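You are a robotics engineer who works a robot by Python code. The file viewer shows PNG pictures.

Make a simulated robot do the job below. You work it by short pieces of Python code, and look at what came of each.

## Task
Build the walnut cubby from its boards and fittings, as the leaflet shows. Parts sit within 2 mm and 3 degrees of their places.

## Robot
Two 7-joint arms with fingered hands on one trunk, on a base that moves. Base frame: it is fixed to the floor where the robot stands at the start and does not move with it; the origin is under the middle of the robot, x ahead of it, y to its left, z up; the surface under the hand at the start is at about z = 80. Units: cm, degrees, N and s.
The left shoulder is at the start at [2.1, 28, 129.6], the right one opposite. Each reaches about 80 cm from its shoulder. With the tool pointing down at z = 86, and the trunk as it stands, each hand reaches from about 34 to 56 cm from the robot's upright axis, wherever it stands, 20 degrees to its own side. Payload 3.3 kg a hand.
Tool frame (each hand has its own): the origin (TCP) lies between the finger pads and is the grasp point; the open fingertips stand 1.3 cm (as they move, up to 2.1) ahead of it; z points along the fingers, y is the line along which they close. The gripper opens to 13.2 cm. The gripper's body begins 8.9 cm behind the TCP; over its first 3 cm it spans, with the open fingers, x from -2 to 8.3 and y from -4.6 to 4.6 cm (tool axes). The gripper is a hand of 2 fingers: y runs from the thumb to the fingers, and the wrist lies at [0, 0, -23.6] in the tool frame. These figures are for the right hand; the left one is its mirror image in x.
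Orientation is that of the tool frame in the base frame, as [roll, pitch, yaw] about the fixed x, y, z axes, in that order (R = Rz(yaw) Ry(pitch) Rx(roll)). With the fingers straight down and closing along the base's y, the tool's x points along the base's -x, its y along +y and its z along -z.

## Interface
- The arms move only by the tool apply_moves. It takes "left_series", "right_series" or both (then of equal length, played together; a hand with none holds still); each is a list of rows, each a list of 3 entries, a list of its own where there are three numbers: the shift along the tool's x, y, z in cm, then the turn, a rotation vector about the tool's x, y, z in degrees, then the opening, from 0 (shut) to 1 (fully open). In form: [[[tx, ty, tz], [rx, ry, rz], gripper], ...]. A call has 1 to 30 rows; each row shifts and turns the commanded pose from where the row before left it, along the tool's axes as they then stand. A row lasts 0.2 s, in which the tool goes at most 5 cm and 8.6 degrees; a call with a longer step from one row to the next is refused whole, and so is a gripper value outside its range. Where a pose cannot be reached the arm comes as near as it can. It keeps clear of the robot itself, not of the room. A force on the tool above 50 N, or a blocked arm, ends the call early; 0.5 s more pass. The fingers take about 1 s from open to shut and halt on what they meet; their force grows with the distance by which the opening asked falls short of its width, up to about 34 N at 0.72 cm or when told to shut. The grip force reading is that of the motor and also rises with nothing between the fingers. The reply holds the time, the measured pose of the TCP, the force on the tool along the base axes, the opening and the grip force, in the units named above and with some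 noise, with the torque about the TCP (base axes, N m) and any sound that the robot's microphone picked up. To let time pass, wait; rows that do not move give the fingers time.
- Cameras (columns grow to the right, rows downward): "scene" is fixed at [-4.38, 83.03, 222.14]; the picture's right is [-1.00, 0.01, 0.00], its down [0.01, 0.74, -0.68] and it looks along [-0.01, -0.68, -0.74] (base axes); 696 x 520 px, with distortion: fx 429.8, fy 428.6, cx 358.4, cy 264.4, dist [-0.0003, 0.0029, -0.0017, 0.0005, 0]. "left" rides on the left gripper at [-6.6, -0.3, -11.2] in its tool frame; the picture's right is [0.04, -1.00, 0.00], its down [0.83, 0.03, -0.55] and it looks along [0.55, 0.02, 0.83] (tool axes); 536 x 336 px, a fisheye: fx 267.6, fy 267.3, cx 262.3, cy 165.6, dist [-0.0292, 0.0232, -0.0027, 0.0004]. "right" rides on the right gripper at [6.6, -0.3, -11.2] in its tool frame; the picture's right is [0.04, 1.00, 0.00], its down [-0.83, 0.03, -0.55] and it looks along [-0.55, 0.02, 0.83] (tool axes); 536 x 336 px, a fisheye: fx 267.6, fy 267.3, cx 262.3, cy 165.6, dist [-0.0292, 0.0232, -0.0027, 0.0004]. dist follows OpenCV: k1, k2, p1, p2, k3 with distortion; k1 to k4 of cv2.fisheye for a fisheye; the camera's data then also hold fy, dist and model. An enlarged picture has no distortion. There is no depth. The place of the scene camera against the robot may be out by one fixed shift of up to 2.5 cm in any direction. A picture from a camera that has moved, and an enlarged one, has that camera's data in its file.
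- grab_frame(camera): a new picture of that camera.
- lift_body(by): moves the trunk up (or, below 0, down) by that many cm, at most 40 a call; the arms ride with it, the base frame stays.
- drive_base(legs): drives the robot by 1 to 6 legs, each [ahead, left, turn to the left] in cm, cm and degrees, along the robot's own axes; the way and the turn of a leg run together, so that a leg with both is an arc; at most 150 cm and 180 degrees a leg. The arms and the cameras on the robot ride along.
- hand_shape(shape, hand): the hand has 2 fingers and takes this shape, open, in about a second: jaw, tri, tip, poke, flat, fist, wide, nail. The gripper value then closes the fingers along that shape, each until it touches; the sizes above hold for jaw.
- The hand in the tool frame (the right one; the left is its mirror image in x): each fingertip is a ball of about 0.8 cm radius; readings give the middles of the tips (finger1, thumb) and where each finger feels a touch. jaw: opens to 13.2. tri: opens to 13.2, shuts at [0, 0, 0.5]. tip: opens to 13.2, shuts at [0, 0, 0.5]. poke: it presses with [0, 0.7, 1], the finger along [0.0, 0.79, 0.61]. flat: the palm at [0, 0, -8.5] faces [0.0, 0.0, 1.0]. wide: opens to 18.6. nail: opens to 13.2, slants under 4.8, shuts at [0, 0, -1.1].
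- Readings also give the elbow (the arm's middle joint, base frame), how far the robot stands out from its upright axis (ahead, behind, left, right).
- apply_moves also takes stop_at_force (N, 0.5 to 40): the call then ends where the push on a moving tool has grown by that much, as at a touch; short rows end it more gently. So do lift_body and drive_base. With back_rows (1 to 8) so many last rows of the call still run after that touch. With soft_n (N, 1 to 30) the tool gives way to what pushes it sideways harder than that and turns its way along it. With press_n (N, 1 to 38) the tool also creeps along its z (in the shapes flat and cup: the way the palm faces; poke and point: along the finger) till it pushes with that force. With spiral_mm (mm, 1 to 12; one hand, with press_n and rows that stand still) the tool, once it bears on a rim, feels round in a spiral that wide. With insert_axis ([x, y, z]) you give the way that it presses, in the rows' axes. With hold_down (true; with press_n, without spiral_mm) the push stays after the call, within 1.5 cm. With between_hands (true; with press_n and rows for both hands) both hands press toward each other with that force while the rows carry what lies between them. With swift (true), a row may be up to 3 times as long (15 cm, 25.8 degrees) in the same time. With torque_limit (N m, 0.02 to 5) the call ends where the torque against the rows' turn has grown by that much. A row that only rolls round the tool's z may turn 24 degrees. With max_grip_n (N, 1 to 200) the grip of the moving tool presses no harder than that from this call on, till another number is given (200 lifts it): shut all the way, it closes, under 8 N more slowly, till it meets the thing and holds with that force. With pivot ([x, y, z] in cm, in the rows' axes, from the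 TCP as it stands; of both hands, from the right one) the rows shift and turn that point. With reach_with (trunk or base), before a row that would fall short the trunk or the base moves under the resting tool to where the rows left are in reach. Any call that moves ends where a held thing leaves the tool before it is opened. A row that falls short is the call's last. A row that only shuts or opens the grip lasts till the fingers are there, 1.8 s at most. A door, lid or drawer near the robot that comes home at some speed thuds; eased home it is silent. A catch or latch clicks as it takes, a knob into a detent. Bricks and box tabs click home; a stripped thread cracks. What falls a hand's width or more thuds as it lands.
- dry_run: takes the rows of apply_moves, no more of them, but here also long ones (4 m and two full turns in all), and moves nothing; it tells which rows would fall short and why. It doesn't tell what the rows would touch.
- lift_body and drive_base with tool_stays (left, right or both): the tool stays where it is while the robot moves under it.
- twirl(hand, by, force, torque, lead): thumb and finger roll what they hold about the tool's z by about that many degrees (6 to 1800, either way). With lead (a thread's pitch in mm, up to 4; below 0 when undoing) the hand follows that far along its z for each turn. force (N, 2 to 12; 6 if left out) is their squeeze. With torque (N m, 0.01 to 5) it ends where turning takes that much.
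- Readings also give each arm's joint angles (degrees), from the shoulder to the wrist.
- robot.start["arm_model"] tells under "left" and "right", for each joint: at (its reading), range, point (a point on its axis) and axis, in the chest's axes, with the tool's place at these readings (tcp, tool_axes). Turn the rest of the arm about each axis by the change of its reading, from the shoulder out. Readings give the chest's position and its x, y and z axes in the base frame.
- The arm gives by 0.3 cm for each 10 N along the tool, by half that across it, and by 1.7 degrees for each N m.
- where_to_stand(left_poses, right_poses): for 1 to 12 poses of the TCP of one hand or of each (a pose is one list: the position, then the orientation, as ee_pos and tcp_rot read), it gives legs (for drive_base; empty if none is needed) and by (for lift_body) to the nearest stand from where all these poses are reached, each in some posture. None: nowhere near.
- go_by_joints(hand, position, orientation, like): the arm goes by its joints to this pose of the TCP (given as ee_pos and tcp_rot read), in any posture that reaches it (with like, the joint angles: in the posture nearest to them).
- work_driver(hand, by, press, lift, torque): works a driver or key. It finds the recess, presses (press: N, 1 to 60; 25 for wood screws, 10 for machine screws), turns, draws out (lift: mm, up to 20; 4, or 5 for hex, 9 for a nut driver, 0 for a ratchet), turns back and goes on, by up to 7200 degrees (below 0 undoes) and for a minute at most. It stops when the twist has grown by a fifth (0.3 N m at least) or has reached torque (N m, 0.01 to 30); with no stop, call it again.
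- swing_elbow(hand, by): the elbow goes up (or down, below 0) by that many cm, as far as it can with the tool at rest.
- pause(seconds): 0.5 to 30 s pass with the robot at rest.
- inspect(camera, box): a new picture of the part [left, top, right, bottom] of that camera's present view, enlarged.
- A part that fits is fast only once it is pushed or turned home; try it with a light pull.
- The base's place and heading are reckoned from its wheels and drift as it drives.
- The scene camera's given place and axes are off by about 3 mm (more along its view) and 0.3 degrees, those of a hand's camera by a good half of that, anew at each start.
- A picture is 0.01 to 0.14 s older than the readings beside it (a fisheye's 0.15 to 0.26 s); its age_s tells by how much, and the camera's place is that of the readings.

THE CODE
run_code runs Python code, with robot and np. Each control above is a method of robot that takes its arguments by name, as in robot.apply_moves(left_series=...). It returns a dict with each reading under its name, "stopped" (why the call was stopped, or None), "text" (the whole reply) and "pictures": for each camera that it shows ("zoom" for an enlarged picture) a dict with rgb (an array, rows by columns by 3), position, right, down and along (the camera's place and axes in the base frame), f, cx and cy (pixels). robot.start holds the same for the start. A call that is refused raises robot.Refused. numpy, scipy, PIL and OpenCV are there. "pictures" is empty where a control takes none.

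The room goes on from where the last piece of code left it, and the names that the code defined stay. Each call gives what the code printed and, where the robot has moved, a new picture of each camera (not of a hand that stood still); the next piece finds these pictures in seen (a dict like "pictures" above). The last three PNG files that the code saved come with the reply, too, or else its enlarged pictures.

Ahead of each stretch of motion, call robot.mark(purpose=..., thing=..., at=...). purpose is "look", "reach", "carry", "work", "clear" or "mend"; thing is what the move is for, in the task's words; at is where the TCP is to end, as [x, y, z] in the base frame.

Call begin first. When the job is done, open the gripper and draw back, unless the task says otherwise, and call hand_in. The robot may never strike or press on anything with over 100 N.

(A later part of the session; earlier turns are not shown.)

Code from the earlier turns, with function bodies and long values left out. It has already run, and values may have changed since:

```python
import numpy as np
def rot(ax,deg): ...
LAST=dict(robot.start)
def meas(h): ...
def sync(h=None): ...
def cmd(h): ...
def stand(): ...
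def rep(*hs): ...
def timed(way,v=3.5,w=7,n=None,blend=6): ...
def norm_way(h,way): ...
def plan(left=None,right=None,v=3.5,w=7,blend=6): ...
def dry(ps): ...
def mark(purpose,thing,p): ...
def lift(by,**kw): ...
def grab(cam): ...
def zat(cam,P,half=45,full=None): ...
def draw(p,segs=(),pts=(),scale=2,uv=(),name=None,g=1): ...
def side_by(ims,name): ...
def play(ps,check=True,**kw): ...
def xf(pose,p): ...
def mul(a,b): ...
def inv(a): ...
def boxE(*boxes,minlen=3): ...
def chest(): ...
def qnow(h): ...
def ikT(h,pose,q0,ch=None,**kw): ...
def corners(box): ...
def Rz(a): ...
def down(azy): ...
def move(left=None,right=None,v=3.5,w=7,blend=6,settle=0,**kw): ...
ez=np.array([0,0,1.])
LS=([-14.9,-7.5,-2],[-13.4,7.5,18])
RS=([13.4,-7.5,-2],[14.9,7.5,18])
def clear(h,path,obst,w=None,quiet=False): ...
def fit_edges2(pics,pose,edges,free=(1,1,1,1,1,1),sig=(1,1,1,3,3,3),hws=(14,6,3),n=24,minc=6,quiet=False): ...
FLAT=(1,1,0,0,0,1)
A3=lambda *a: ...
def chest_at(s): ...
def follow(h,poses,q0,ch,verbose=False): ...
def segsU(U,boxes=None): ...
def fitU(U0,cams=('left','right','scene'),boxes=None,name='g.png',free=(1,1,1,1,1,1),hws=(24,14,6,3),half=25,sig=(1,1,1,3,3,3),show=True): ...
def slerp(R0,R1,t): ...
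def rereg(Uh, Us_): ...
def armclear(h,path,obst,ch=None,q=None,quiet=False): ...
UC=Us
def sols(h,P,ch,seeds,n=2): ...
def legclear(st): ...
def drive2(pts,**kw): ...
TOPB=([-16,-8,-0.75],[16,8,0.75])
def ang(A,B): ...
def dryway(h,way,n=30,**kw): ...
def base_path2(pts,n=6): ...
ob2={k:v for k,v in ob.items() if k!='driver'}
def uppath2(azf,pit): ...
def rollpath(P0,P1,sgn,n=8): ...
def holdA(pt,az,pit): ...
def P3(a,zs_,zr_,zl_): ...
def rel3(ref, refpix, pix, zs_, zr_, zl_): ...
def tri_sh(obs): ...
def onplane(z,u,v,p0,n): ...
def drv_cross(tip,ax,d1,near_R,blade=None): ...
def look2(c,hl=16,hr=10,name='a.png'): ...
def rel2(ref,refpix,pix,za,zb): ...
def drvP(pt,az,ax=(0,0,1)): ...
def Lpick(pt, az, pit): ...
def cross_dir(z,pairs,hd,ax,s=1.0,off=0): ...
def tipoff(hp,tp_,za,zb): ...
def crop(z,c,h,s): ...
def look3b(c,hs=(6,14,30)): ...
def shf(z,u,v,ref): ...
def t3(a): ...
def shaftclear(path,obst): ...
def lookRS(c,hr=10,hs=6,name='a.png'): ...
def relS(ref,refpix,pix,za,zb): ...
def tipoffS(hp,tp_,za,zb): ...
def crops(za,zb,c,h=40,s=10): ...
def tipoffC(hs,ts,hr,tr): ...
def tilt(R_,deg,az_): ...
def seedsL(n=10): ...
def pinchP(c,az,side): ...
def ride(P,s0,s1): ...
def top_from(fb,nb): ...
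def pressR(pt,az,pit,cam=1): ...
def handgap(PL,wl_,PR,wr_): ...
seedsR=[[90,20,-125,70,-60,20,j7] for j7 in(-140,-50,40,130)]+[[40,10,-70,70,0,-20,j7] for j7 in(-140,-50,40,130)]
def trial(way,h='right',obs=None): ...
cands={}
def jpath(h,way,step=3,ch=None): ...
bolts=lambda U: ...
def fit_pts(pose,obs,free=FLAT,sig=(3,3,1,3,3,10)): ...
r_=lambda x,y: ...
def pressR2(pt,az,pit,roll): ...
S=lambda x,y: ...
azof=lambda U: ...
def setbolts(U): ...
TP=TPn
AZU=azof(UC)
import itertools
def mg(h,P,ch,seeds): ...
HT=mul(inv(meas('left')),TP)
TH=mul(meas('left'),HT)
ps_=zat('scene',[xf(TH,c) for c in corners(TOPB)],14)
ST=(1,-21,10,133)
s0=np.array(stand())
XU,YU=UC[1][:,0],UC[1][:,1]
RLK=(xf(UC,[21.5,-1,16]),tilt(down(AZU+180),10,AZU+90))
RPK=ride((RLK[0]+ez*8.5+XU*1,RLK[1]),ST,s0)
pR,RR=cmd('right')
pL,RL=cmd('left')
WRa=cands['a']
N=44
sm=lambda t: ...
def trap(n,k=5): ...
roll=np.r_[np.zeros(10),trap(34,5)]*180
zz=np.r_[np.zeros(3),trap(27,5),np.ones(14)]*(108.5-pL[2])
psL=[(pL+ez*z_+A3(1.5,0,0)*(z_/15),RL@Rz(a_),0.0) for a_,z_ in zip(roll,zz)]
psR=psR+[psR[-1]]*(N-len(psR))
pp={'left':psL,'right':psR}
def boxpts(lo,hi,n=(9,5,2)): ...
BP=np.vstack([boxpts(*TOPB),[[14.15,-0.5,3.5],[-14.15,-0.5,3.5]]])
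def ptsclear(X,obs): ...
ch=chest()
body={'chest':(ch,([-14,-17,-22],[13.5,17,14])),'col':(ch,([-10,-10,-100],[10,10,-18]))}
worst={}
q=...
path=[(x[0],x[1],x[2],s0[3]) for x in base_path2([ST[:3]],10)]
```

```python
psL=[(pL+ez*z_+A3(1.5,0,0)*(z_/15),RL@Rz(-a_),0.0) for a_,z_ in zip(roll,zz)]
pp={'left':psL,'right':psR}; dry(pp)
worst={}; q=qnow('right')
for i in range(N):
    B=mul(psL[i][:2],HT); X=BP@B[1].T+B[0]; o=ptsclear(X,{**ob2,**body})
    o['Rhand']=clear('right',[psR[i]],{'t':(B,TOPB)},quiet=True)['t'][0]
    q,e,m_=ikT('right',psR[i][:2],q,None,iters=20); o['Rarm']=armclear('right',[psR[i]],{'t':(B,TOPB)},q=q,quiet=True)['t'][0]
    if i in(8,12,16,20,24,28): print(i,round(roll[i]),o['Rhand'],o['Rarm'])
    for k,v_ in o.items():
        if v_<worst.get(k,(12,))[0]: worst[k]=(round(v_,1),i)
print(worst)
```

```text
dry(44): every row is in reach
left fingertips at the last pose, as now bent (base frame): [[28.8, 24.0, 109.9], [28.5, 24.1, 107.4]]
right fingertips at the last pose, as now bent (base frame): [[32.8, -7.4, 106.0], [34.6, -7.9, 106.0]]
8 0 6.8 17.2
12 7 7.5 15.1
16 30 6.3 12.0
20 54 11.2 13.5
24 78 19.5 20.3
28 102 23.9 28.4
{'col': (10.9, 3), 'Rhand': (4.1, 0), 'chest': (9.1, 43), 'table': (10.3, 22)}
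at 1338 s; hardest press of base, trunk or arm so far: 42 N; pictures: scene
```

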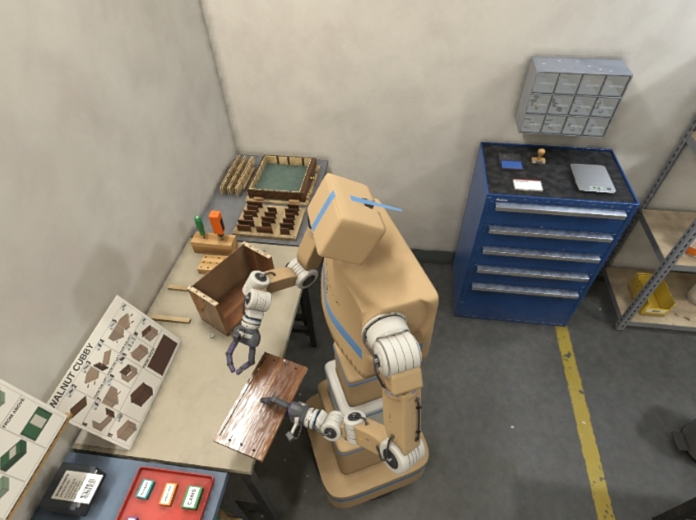

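```python
roll=np.r_[np.zeros(12),trap(30,4)]*180; zz=np.r_[np.zeros(3),trap(27,5),np.ones(12)]*(108.5-pL[2])
psL=[(pL+ez*z_+A3(1.5,0,0)*(z_/15),RL@Rz(-a_),0.0) for a_,z_ in zip(roll,zz)]; psR=psR[:42]
dry({'left':psL,'right':psR}); print(np.diff(roll).max())
mark('carry','top',psL[-1][0])
r=play({'left':psL[:12],'right':psR[:12]})
if not r['stopped']: r=play({'left':psL[12:],'right':psR[12:]})
rep(); print(LAST['left_fingertips'])
TH=mul(meas('left'),HT)
ps_=zat('scene',[xf(TH,c) for c in corners(TOPB)],14); draw(ps_,segs=segsU(TH,(TOPB,)),pts=bolts(TH),scale=1.6,name='a.png')
```

```text
dry(42): every row is in reach
left fingertips at the last pose, as now bent (base frame): [[28.8, 24.0, 109.9], [28.5, 24.1, 107.4]]
right fingertips at the last pose, as now bent (base frame): [[32.8, -7.4, 106.0], [34.6, -8.0, 106.0]]
6.666666666666686
>> hardest press of base, trunk or arm so far: 42 N
>> hardest press of base, trunk or arm so far: 42 N
L p [ 25.07  27.7  108.46] z [0.976, -0.216, 0.003] y [-0.002, 0.006, 1.0] | lag [-0.11  0.02 -0.04] [-0.1 -0.2  0. ] | F [-0.8  0.1 -5.1] M [ 0.04 -0.04  0.03] open 1.37 grip 34.3 q [ -3  36 -48 126  15 -11  18]
R p [ 33.99  -3.61 106.47] z [0.036, 0.175, -0.984] y [-0.981, 0.194, -0.002] | lag [-0.01 -0.33 -0.1 ] [ 0.3 -0.2  0.2] | F [-0.2  0.4  0.2] M [ 0.02 -0.01  0.02] open 0.53 grip 0.1 q [ 115   45 -114  132  -66    4   32]
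t 1346.7 stand [ -5.83   4.02  26.02 133.14] stopped None
[[0.02, 0.99, 0.3], [0.06, -1.5, 0.47]]
at 1347 s; hardest press of base, trunk or arm so far: 42 N; pictures: scene, right, left, a.png
```

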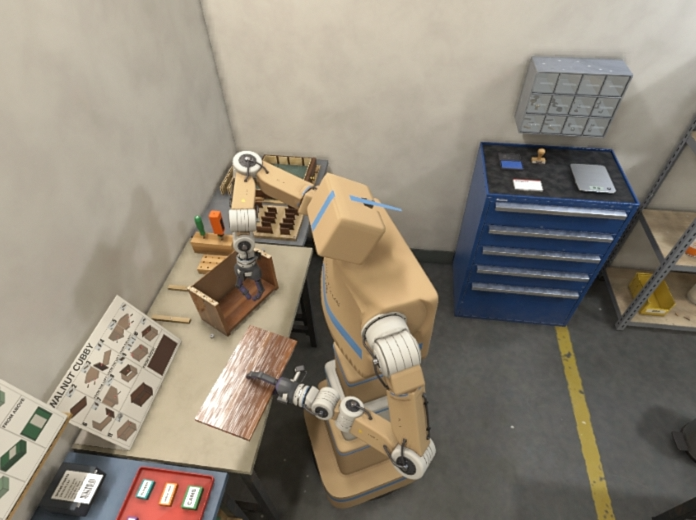

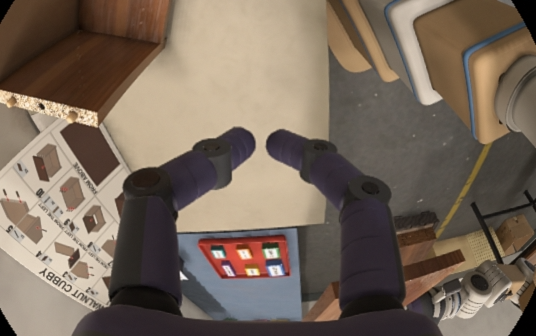

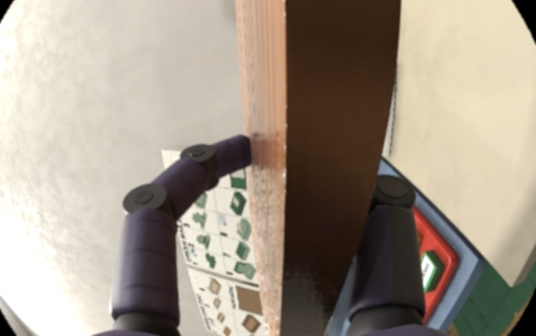

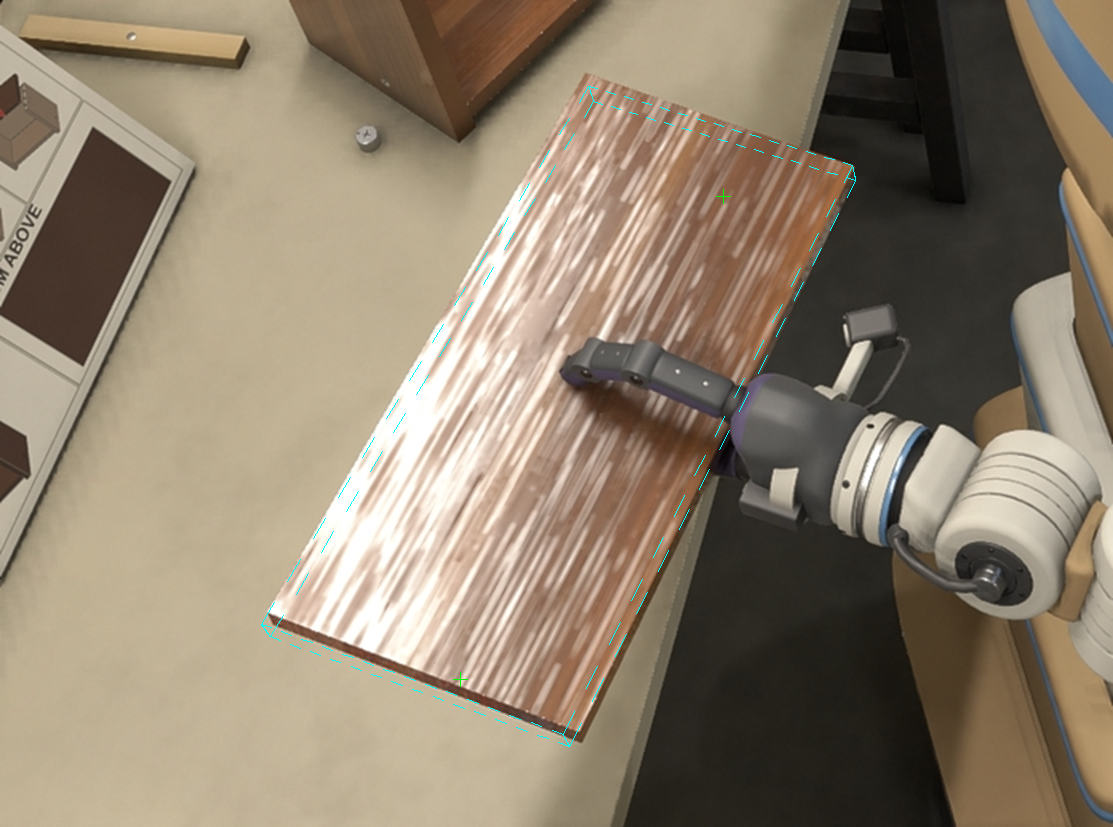

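```python
def fit_top(U0,cams=('scene','left'),hws=(24,14,6,3),name='g.png',sig=(0.5,0.5,0.5,4,4,4),show=True):
    C=[xf(U0,c) for c in corners(TOPB)]; pics=[zat(c,C,12) if c=='scene' else grab(c) for c in cams]
    U,ms=fit_edges2(pics,U0,boxE(TOPB),hws=hws,sig=sig)
    if show: side_by([draw(p,segs=segsU(U,(TOPB,)),pts=bolts(U),scale=1.3) for p in pics],name)
    return U,pics
p,R=meas('left'); U0=(TH[0]-ez*0.25,rot(R[:,0]*np.sign(np.cross(R[:,2],ez)@R[:,0]),6.5)@TH[1]); print(U0[1].round(3))
TH,pics=fit_top(U0); print(TH[0],TH[1].round(3)); HT=mul(inv(meas('left')),TH); print(HT)
```

```text
[[ 0.21  0.97  0.11]
 [ 0.98 -0.2  -0.03]
 [-0.01  0.12 -0.99]]
fit: d [-0.08 -0.44  0.14  0.26 -0.15  0.94] inliers 122/124
[ 25.38  27.29 108.33] [[ 0.19  0.97  0.12]
 [ 0.98 -0.19 -0.02]
 [ 0.    0.12 -0.99]]
(array([-0.33, -0.13,  0.4 ]), array([[ 1.  ,  0.03,  0.01],
       [ 0.01,  0.11, -0.99],
       [-0.03,  0.99,  0.11]]))
at 1347 s; hardest press of base, trunk or arm so far: 42 N; pictures: g.png
```

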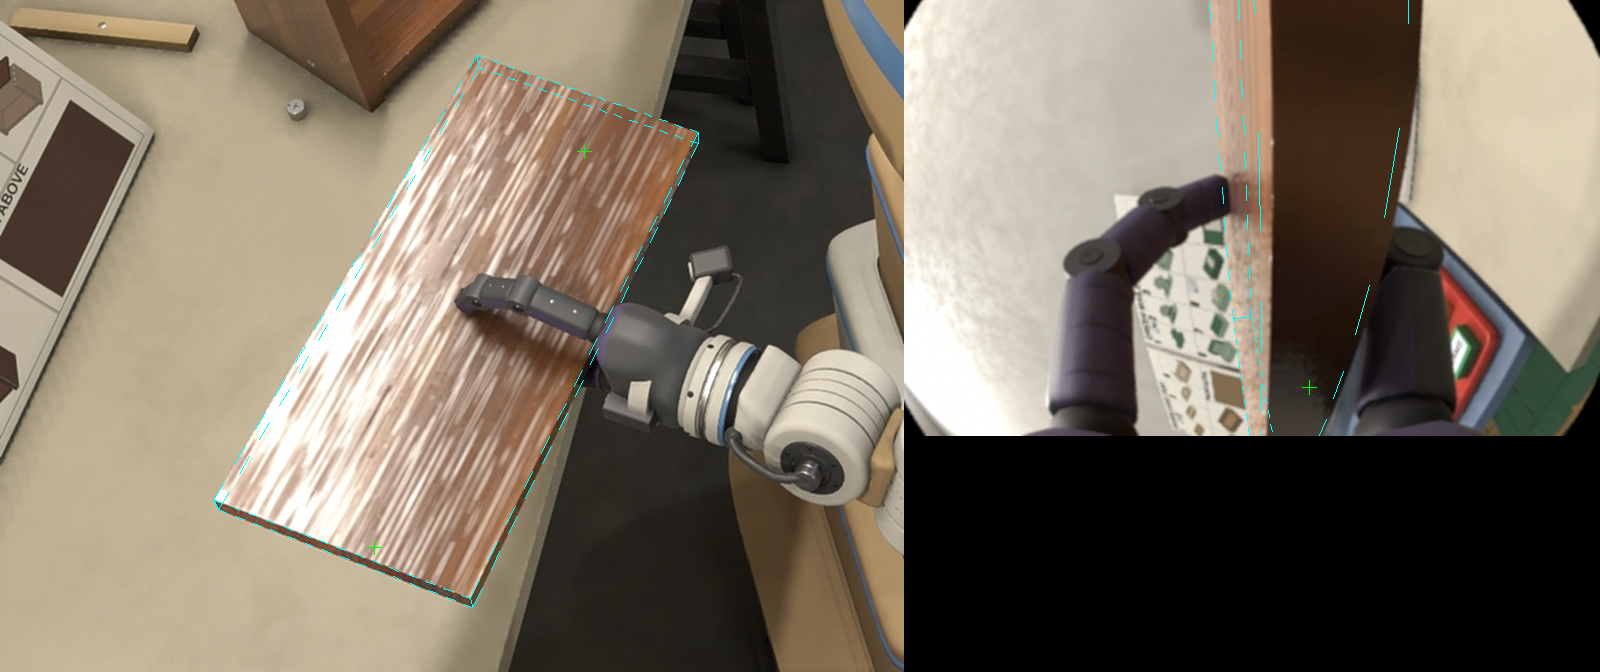

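```python
mark('carry','top',A3(37.3,-6.8,108.5)); r=drive2([ST[:3]]); rep(); print(LAST['left_fingertips'])
TH=mul(meas('left'),HT)
ps_=zat('scene',[xf(TH,c) for c in corners(TOPB)]+[xf(UC,c) for c in corners(RS)+corners(LS)] if isinstance(corners(RS),list) else [xf(TH,c) for c in corners(TOPB)]+[xf(UC,c) for b in(RS,LS) for c in corners(b)],14)
side_by([draw(ps_,segs=segsU(TH,(TOPB,))+segsU(UC),scale=1.4),draw(grab('right'),segs=segsU(UC)+segsU(TH,(TOPB,)),scale=1.8)],'a.png')
```

```text
>> hardest press of base, trunk or arm so far: 42 N
L p [ 37.66  -7.85 108.55] z [0.877, -0.48, 0.0] y [0.001, 0.002, 1.0] | lag [0. 0. 0.] [0. 0. 0.] | F [-0.8 -1.5 -4.6] M [-0.01 -0.    0.  ] open 1.43 grip 34.0 q [ -3  36 -47 126  15 -10  19]
R p [ 37.48 -40.2  106.48] z [0.084, 0.162, -0.983] y [-0.888, 0.46, -0.0] | lag [0. 0. 0.] [0. 0. 0.] | F [-0.5  0.1 -0.4] M [ 0.01 -0.02  0.03] open 0.53 grip 0.0 q [ 115   45 -114  132  -66    4   33]
t 1349.1 stand [  1.24 -22.34   9.72 133.11] stopped None
[[0.02, 0.99, 0.3], [0.05, -1.58, 0.41]]
at 1350 s; hardest press of base, trunk or arm so far: 42 N; pictures: scene, right, left, a.png
```

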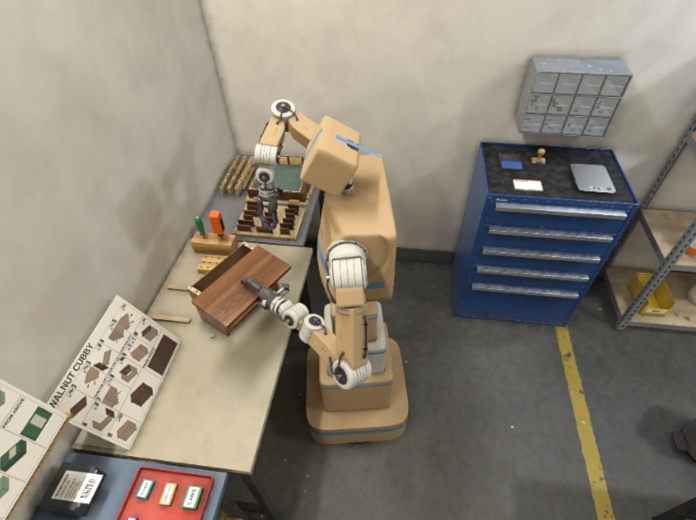

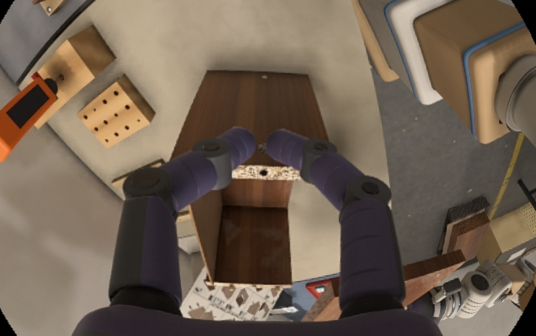

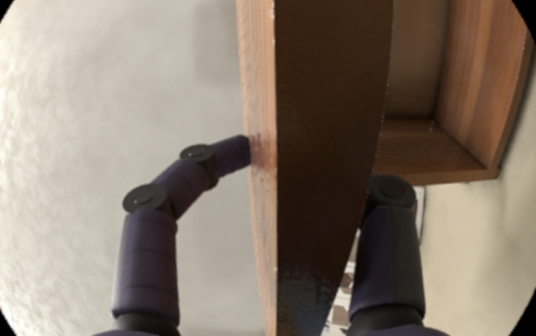

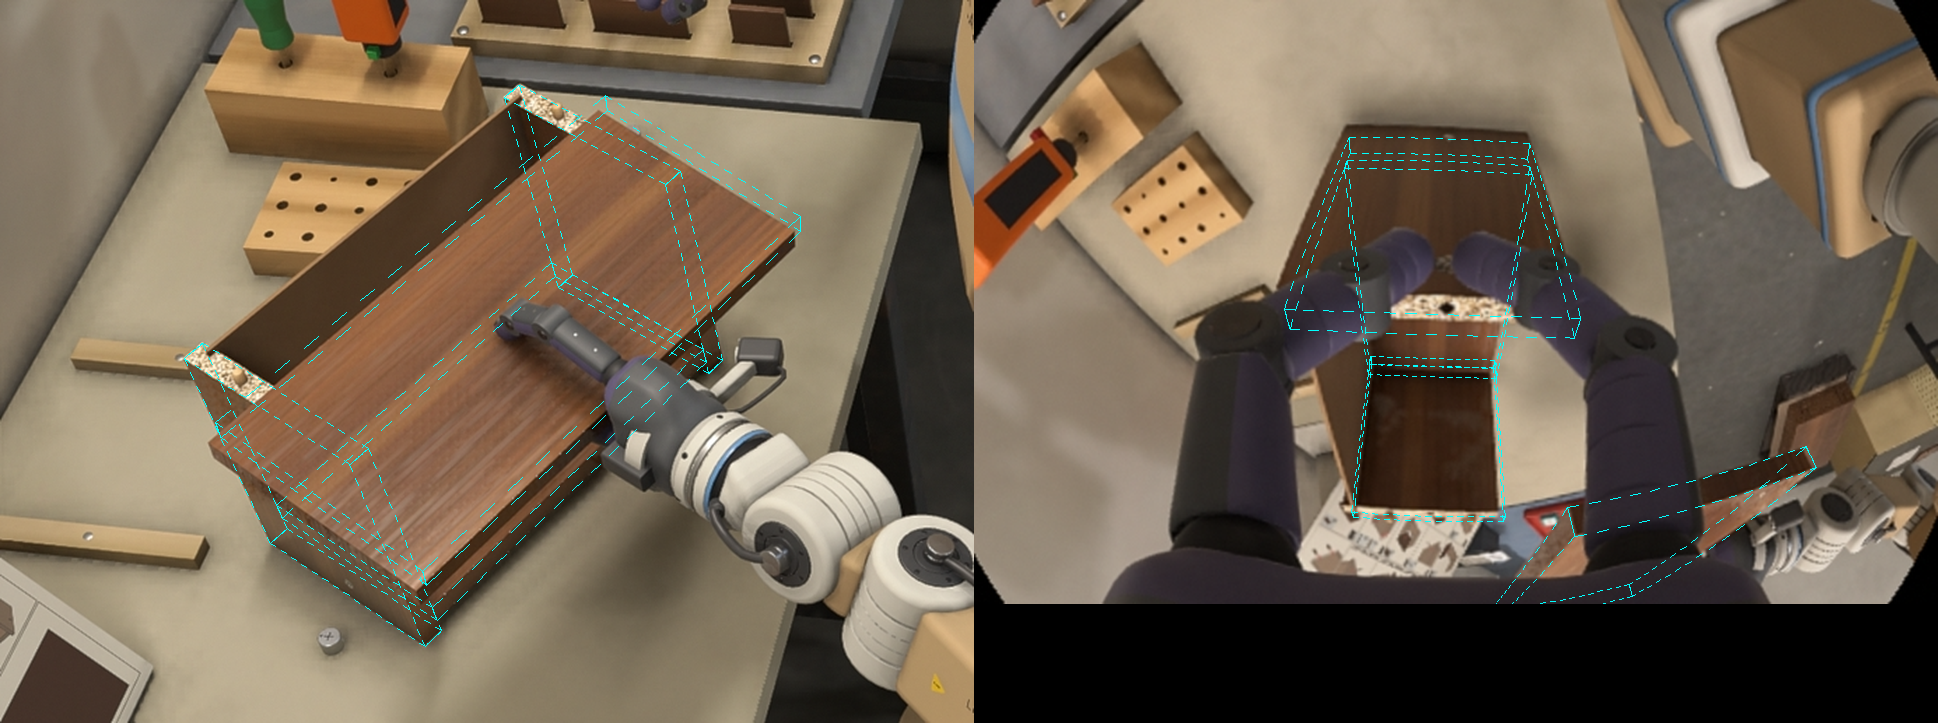

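```python
Ug=(UC[0]+XU*1.0,UC[1])
Uh,pics=fitU(Ug,cams=('right',),free=FLAT,hws=(14,8,4,3),name='a.png'); print(Uh[0],azof(Uh))
Uh2,_=fitU(Uh,cams=('right','left'),free=FLAT,hws=(8,4,3),show=False); print(Uh2[0],azof(Uh2))
```

```text
fit: d [ 0.37 -0.16  0.    0.    0.   -0.88] inliers 167/170
[ 48.41 -20.54  82.05] -28.247560191043846
fit: d [ 0.01 -0.    0.    0.    0.   -0.01] inliers 238/238
[ 48.42 -20.54  82.05] -28.259499847268515
at 1350 s; hardest press of base, trunk or arm so far: 42 N; pictures: a.png
```

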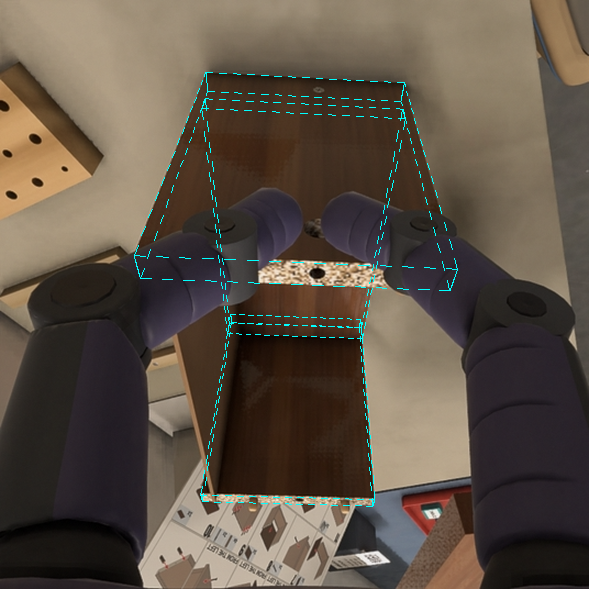

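```python
rereg(Uh2,UC); sync(); rep()
TH=mul(meas('left'),HT); TH,pics=fit_top(TH,cams=('scene','left','right'),hws=(14,6,3)); HT=mul(inv(meas('left')),TH); print(HT)
def topgoal(dz,U=None):
    U=U or UC; return (xf(U,[0,-0.5,18.75+dz]),U[1]@np.diag([-1.,1,-1]))
def Lfor(goal): return mul(mul(goal,inv(HT)),mul(inv(meas('left')),cmd('left')))
PH=Lfor(topgoal(4.3)); print(PH[0],PH[1].round(3))
Rl=tilt(down(AZU+180),37,AZU+90); cam=xf(UC,[33.5,-3.0,21.0]); RLK=(cam-Rl@A3(6.6,-0.3,-11.2),Rl); print('TCP in cubby',UC[1].T@(RLK[0]-UC[0]))
WL=[((cmd('left')[0]+PH[0])/2+ez*1.2+XU*2,slerp(cmd('left')[1],PH[1],0.7)),PH]; WR=[(RLK[0]+ez*4+XU*0.5,slerp(cmd('right')[1],Rl,0.7),0.5),(RLK[0],RLK[1],0.6)]
pp=plan(left=WL,right=WR,v=1.6,w=3); dry(pp)
for h in pp: clear(h,pp[h],ob2); armclear(h,pp[h],ob2)
print([round(min(ptsclear(BP@B[1].T+B[0],ob2).values()),1) for B in[mul(x[:2],HT) for x in pp['left']]])
print(follow('left',[x[:2] for x in pp['left'][::3]]+[Lfor(topgoal(0))],qnow('left'),chest()))
```

```text
rereg: yaw -0.89 shift at object [-0.09 -1.05  0.  ]
L p [ 37.55  -6.97 108.55] z [0.885, -0.466, 0.0] y [0.001, 0.002, 1.0] | lag [0. 0. 0.] [0. 0. 0.] | F [-0.8 -1.5 -4.6] M [-0.01 -0.    0.  ] open 1.43 grip 34.0 q [ -3  36 -47 126  15 -10  19]
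R p [ 37.87 -39.31 106.48] z [0.081, 0.163, -0.983] y [-0.895, 0.446, -0.0] | lag [0. 0. 0.] [0. 0. 0.] | F [-0.5  0.1 -0.4] M [ 0.01 -0.02  0.03] open 0.53 grip 0.0 q [ 115   45 -114  132  -66    4   33]
t 1349.1 stand [  1.36 -22.02  10.61 133.11] stopped None
fit: d [ 0.13  0.04 -0.03  0.05  0.07 -0.8 ] inliers 127/130
(array([-0.23, -0.16,  0.49]), array([[ 1.  ,  0.01,  0.01],
       [ 0.01,  0.11, -0.99],
       [-0.01,  0.99,  0.11]]))
[ 47.76 -18.83 105.31] [[ 0.47  0.1   0.88]
 [ 0.88 -0.05 -0.47]
 [-0.01  0.99 -0.11]]
TCP in cubby [21.49 -3.3  16.03]
dry(13): every row is in reach
left fingertips at the last pose, as now bent (base frame): [[45.6, -25.7, 106.3], [45.4, -25.6, 103.8]]
right fingertips at the last pose, as now bent (base frame): [[30.3, -41.1, 97.7], [32.0, -42.3, 97.7]]
left {}
left arm {}
right {'A': (5.4, 12, [0.0, -4.8, 0.5])}
right arm {}
[8.5, 8.3, 7.7, 6.6, 5.5, 4.6, 4.0, 3.6, 3.1, 2.6, 2.1, 1.7, 1.6]
(array([ 0. , 19.5,  2.9]), array([  48.82,   12.23, -111.81,   85.1 ,   49.52,  -27.48,   51.32]))
at 1350 s; hardest press of base, trunk or arm so far: 42 N; pictures: scene
```

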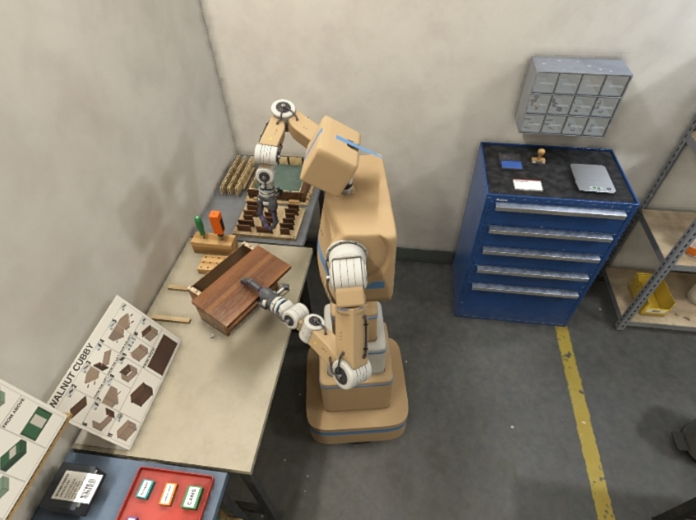

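```python
print(dryway('left',WL+[Lfor(topgoal(0))]))
mark('carry','top',PH[0]); pp=plan(left=WL,right=WR,v=1.3,w=3); r=play({h:x+[x[-1]] for h,x in pp.items()}); rep(); print(LAST['left_fingertips'])
TH=mul(meas('left'),HT)
zr=zat('right',[xf(UC,[14.15,y,z]) for y in(-8,8) for z in(16,24)],10)
ps_=zat('scene',[xf(TH,c) for c in corners(TOPB)]+[xf(UC,c) for c in corners(LS)],10)
draw(zr,segs=segsU(TH,(TOPB,))+segsU(UC,(LS,RS)),pts=bolts(TH),scale=2.4,name='a.png'); draw(ps_,segs=segsU(TH,(TOPB,))+segsU(UC,(LS,)),scale=1.8,name='b.png')
```

```text
(8, 'every row is in reach')
>> hardest press of base, trunk or arm so far: 42 N
L p [ 47.6  -18.74 105.24] z [0.877, -0.467, -0.115] y [0.105, -0.048, 0.993] | lag [-0.16  0.1  -0.07] [0.1 0.1 0. ] | F [-0.4  1.  -5.8] M [ 0.02  0.02 -0.01] open 1.42 grip 34.5 q [ 13   7 -52 100  11 -21  12]
R p [ 35.56 -36.94  98.16] z [0.274, 0.533, -0.801] y [-0.89, 0.457, 0.0] | lag [-0.14  0.12  0.08] [-0.2  0.1  0.2] | F [-0.3 -0.3 -0.1] M [ 0.   -0.01  0.  ] open 7.81 grip 0.1 q [  82   70 -117  137  -25  -27   -9]
t 1353.8 stand [  1.36 -22.02  10.61 133.12] stopped None
[[-0.05, 1.08, 0.45], [-0.06, -1.42, 0.37]]
at 1354 s; hardest press of base, trunk or arm so far: 42 N; pictures: scene, right, left, a.png, b.png
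```

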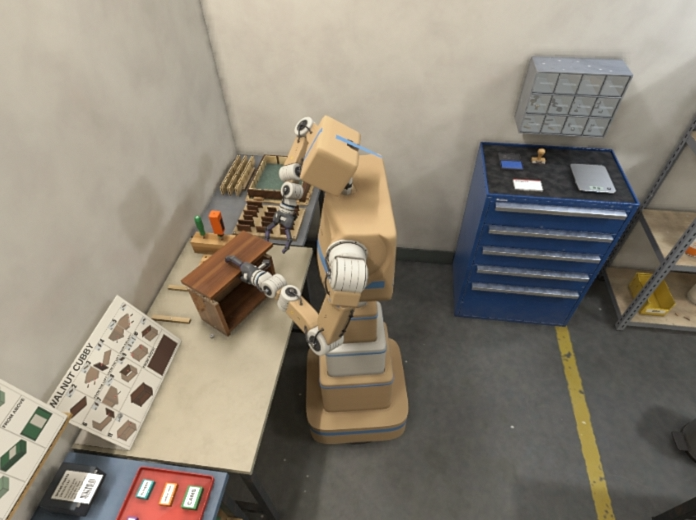

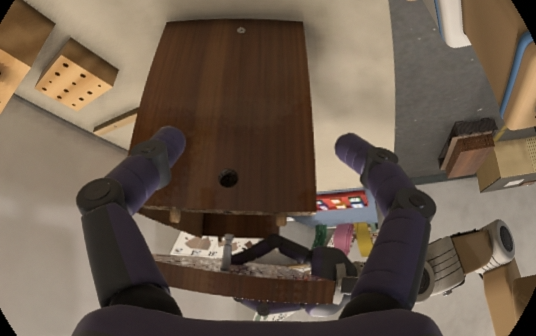

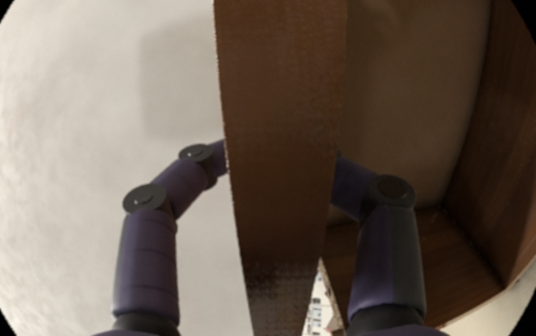

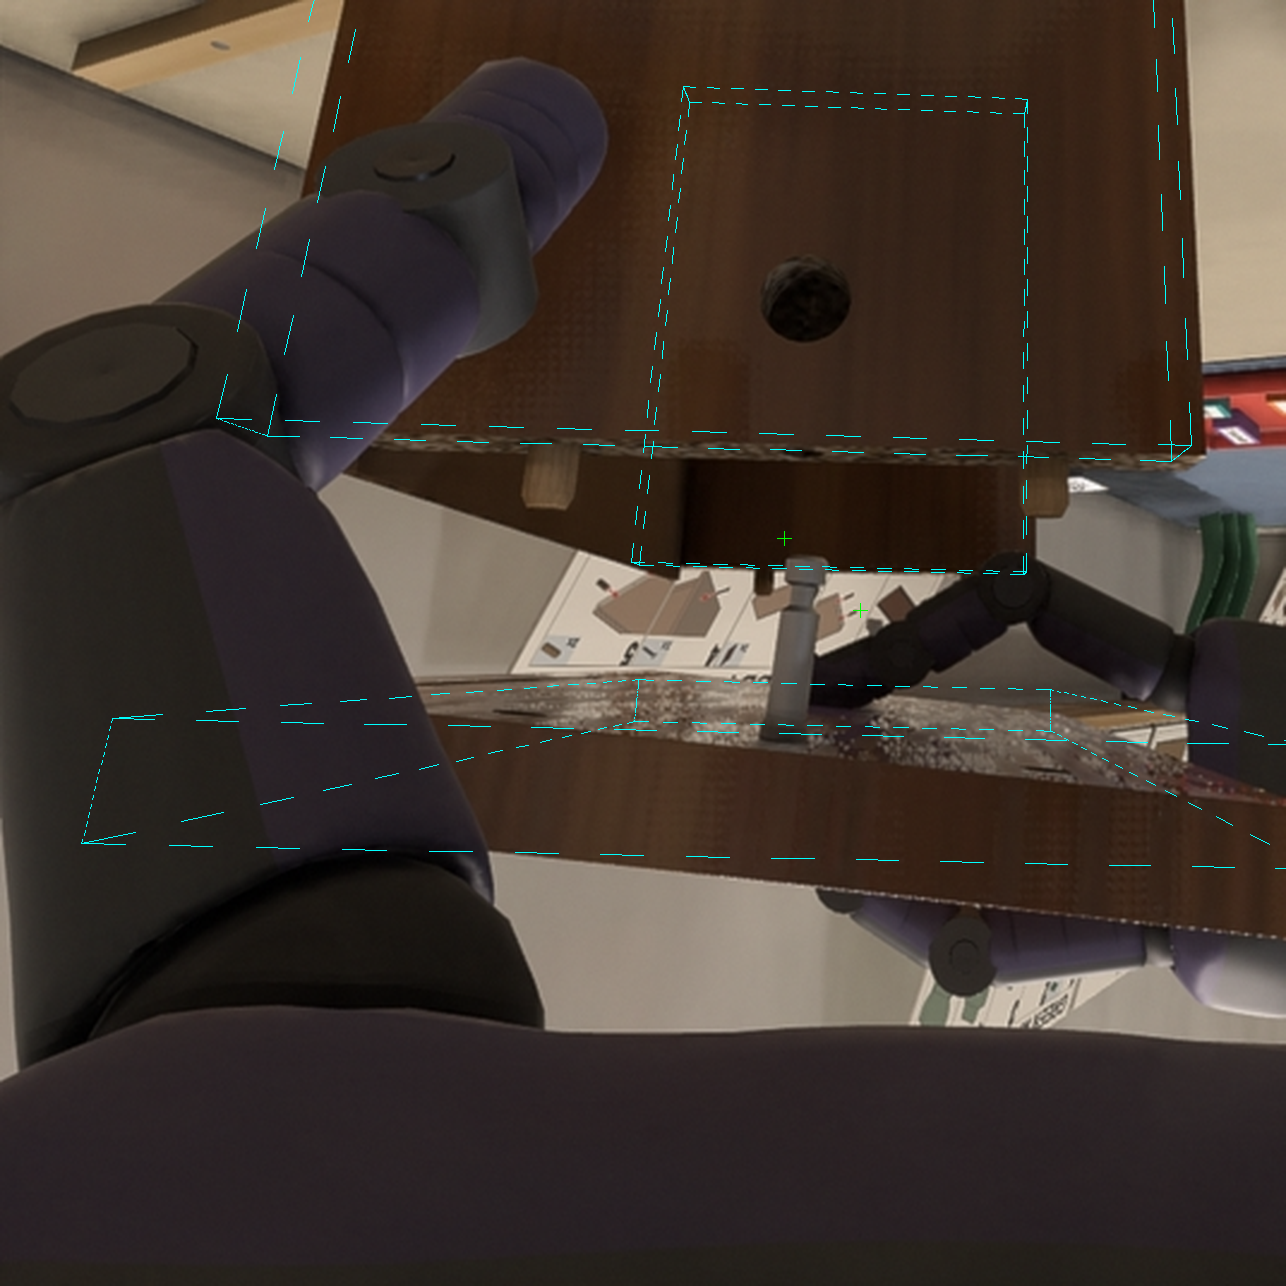

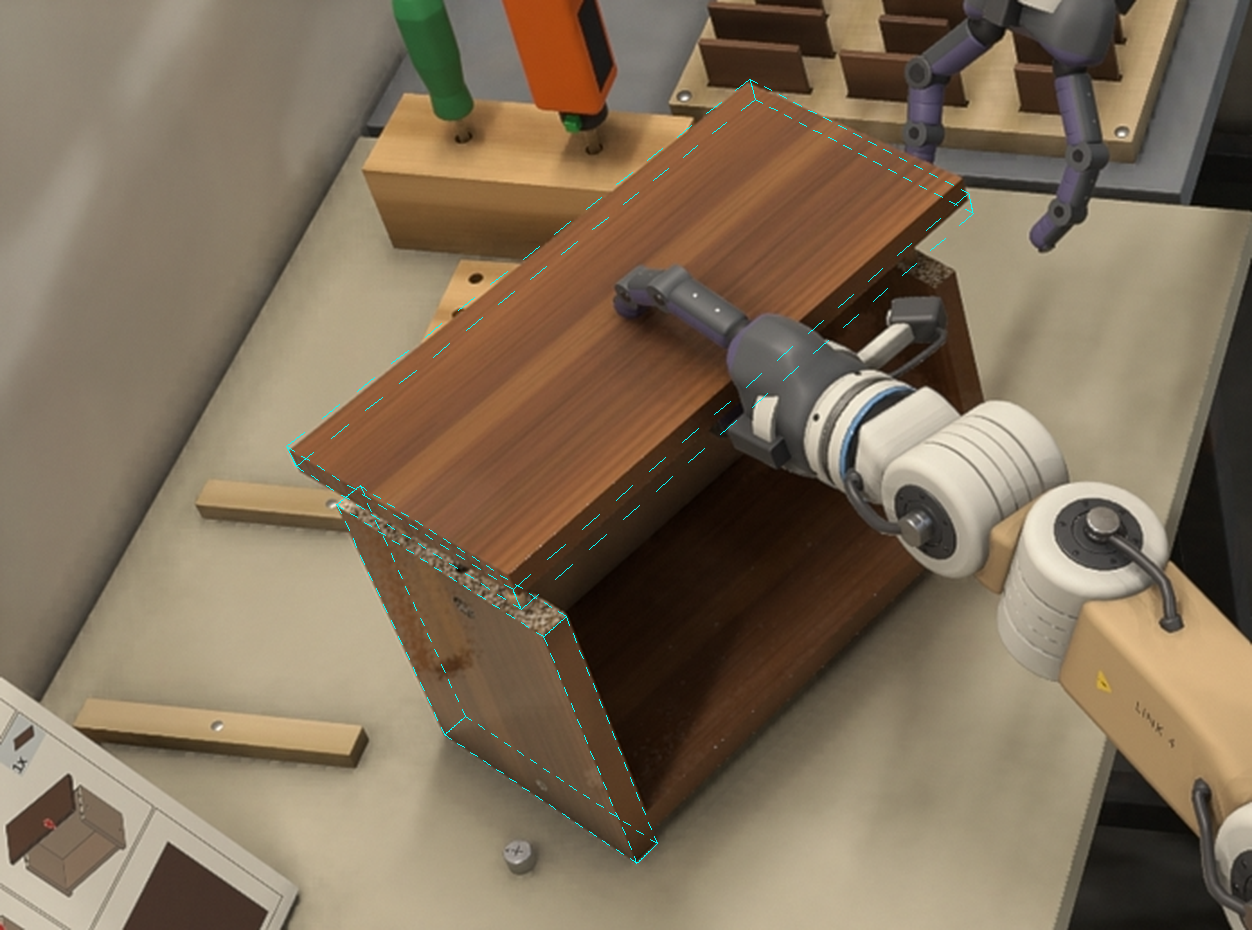

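```python
def moved_cam(p,Uh,Us):
    D=mul(Us,inv(Uh)); q=dict(p); q['position']=xf(D,p['position'])
    for k in('right','down','along'): q[k]=D[1]@p[k]
    return q
PANEL=ob2['panel'][1]
def relfit(TH0,hws=(24,14,6,3),show=True,U=None):
    U=U or UC
    full=grab('right'); z1=zat('right',[xf(U,[14.15,y,z]) for y in(-9,9) for z in(14,24)],10,full); z2=zat('right',[xf(U,[14.9,y,z]) for y in(-8,8) for z in(-2,18)],8,full)
    Ur,_=fit_edges2([z1,z2],U,boxE(RS),hws=(14,8,4,3),sig=(0.4,0.4,0.3,0.4,0.4,0.4))
    zs=zat('scene',[xf(TH0,c) for c in corners(TOPB)]+[xf(U,c) for c in corners(LS)],8)
    Us,_=fit_edges2([zs],U,boxE(LS,RS),free=FLAT,hws=(6,3))
    z1=moved_cam(z1,Ur,U); zs=moved_cam(zs,Us,U)
    T_,_=fit_edges2([z1,zs],TH0,boxE(TOPB),hws=hws,sig=(0.5,0.5,0.5,4,4,4))
    rel=mul(inv(U),T_); print('bolt tips in cubby frame',[xf(rel,[sx*14.15,-0.5,3.47]).round(2) for sx in(-1,1)],'pitch %.1f roll %.1f'%(np.degrees(rel[1][2,1]),np.degrees(-rel[1][2,0])))
    if show:
        marks=bolts(T_)+[xf(U,[14.15,y,18.95]) for y in(-5,3)]+[xf(U,[-14.15,y,18.95]) for y in(-5,3)]+[xf(U,[14.15,-1,18]),xf(U,[-14.15,-1,18])]
        draw(z1,segs=segsU(T_,(TOPB,))+segsU(U,(LS,RS)),pts=marks,scale=2.4,name='a.png'); draw(zs,segs=segsU(T_,(TOPB,))+segsU(U,(LS,)),pts=marks[-1:],scale=1.8,name='b.png')
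    return T_,z1,zs
TH0=(TH[0]+ez*0.15,rot(XU,-3.5)@TH[1]); print(TH0[1][2])
TH,z1,zs=relfit(TH0)
```

```text
[ 0.   -0.06 -1.  ]
fit: d [-0.17  0.47  0.1  -0.02  0.04  0.19] inliers 159/162
fit: d [-0.02  0.04  0.    0.    0.    0.15] inliers 174/175
fit: d [ 0.15 -0.24 -0.01  0.35  0.5   0.32] inliers 179/180
bolt tips in cubby frame [array([14.28, -1.11, 19.67]), array([-14.02,  -1.27,  19.72])] pitch -4.2 roll -0.1
at 1354 s; hardest press of base, trunk or arm so far: 42 N; pictures: a.png, b.png
```

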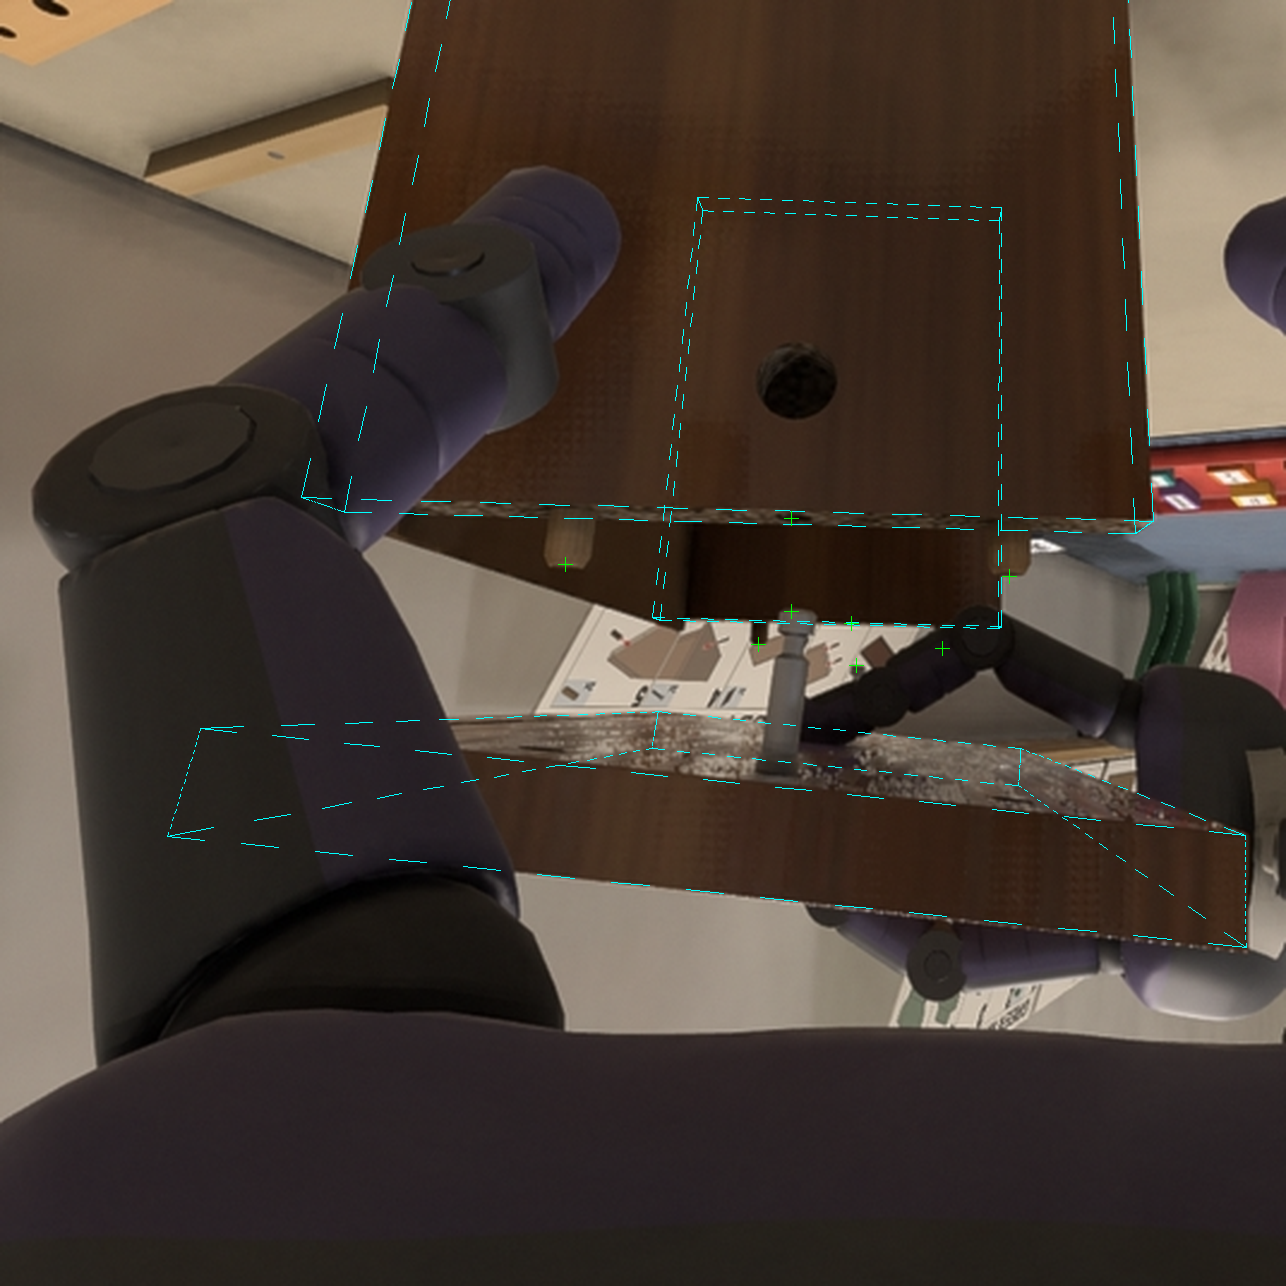

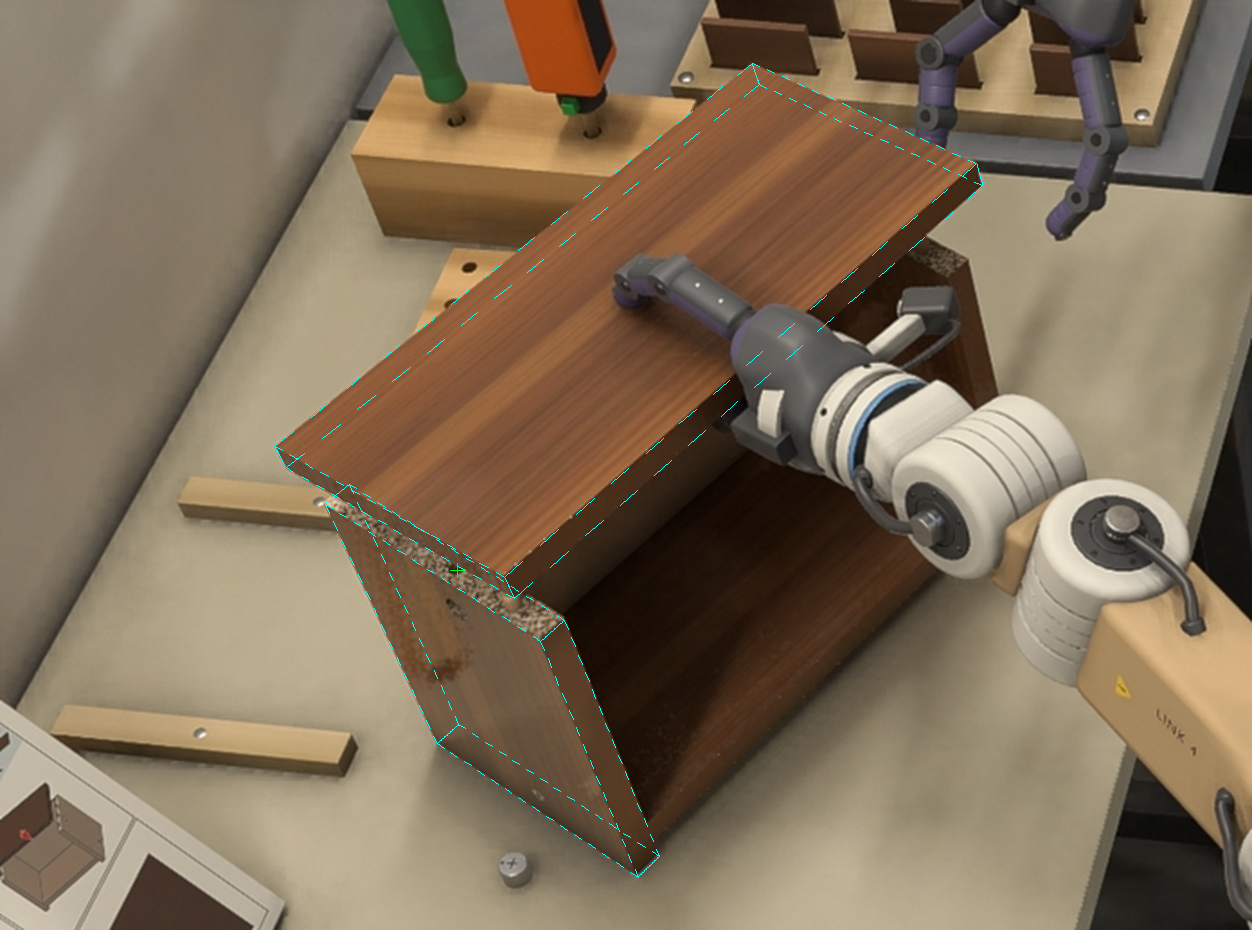

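```python
def toward(T_,dz,kp=1.0,off=(0,0)):
    # hand command that brings the bolts' tips over their holes, dz above the sides
    rel=mul(inv(UC),T_); pit=np.degrees(rel[1][2,1]); Rg=rot(XU,pit*(1-kp))@topgoal(0)[1]
    mid=xf(UC,[off[0],-1+off[1],18+dz]); goal=(mid-Rg@A3(0,-0.5,3.47),Rg)
    return mul(mul(goal,inv(T_)),cmd('left'))
P=toward(TH,0.55,0.75); print(P[0]-cmd('left')[0],ang(P[1],cmd('left')[1]))
mark('carry','top',P[0]); r=move(left=[P],v=0.4,w=0.8,settle=1); rep('left'); print(LAST['left_fingertips'])
TH0=mul(mul(P,inv((PH[0],PH[1]))),TH); TH,z1,zs=relfit(TH0)
```

```text
[ 0.06  0.12 -1.14] 3.163032711576718
>> hardest press of base, trunk or arm so far: 42 N
L p [ 47.66 -18.64 104.02] z [0.878, -0.475, -0.061] y [0.058, -0.021, 0.998] | lag [-0.16  0.08 -0.15] [ 0.   0.1 -0. ] | F [-0.2  0.8 -5.4] M [0.04 0.01 0.02] open 1.41 grip 34.0 q [ 12   8 -53  95  12 -13  13]
t 1355.3 stand [  1.36 -22.02  10.61 133.12] stopped None
[[0.02, 1.19, 0.44], [-0.06, -1.42, 0.37]]
fit: d [-0.1   0.38  0.04 -0.04  0.06  0.23] inliers 147/150
fit: d [-0.03  0.04  0.    0.    0.    0.11] inliers 145/147
fit: d [-0.07  0.13 -0.02  0.6   0.61 -0.08] inliers 219/219
bolt tips in cubby frame [array([14.05, -1.19, 18.47]), array([-14.25,  -1.15,  18.6 ])] pitch -1.9 roll -0.3
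at 1355 s; hardest press of base, trunk or arm so far: 42 N; pictures: scene, left, a.png, b.png
```

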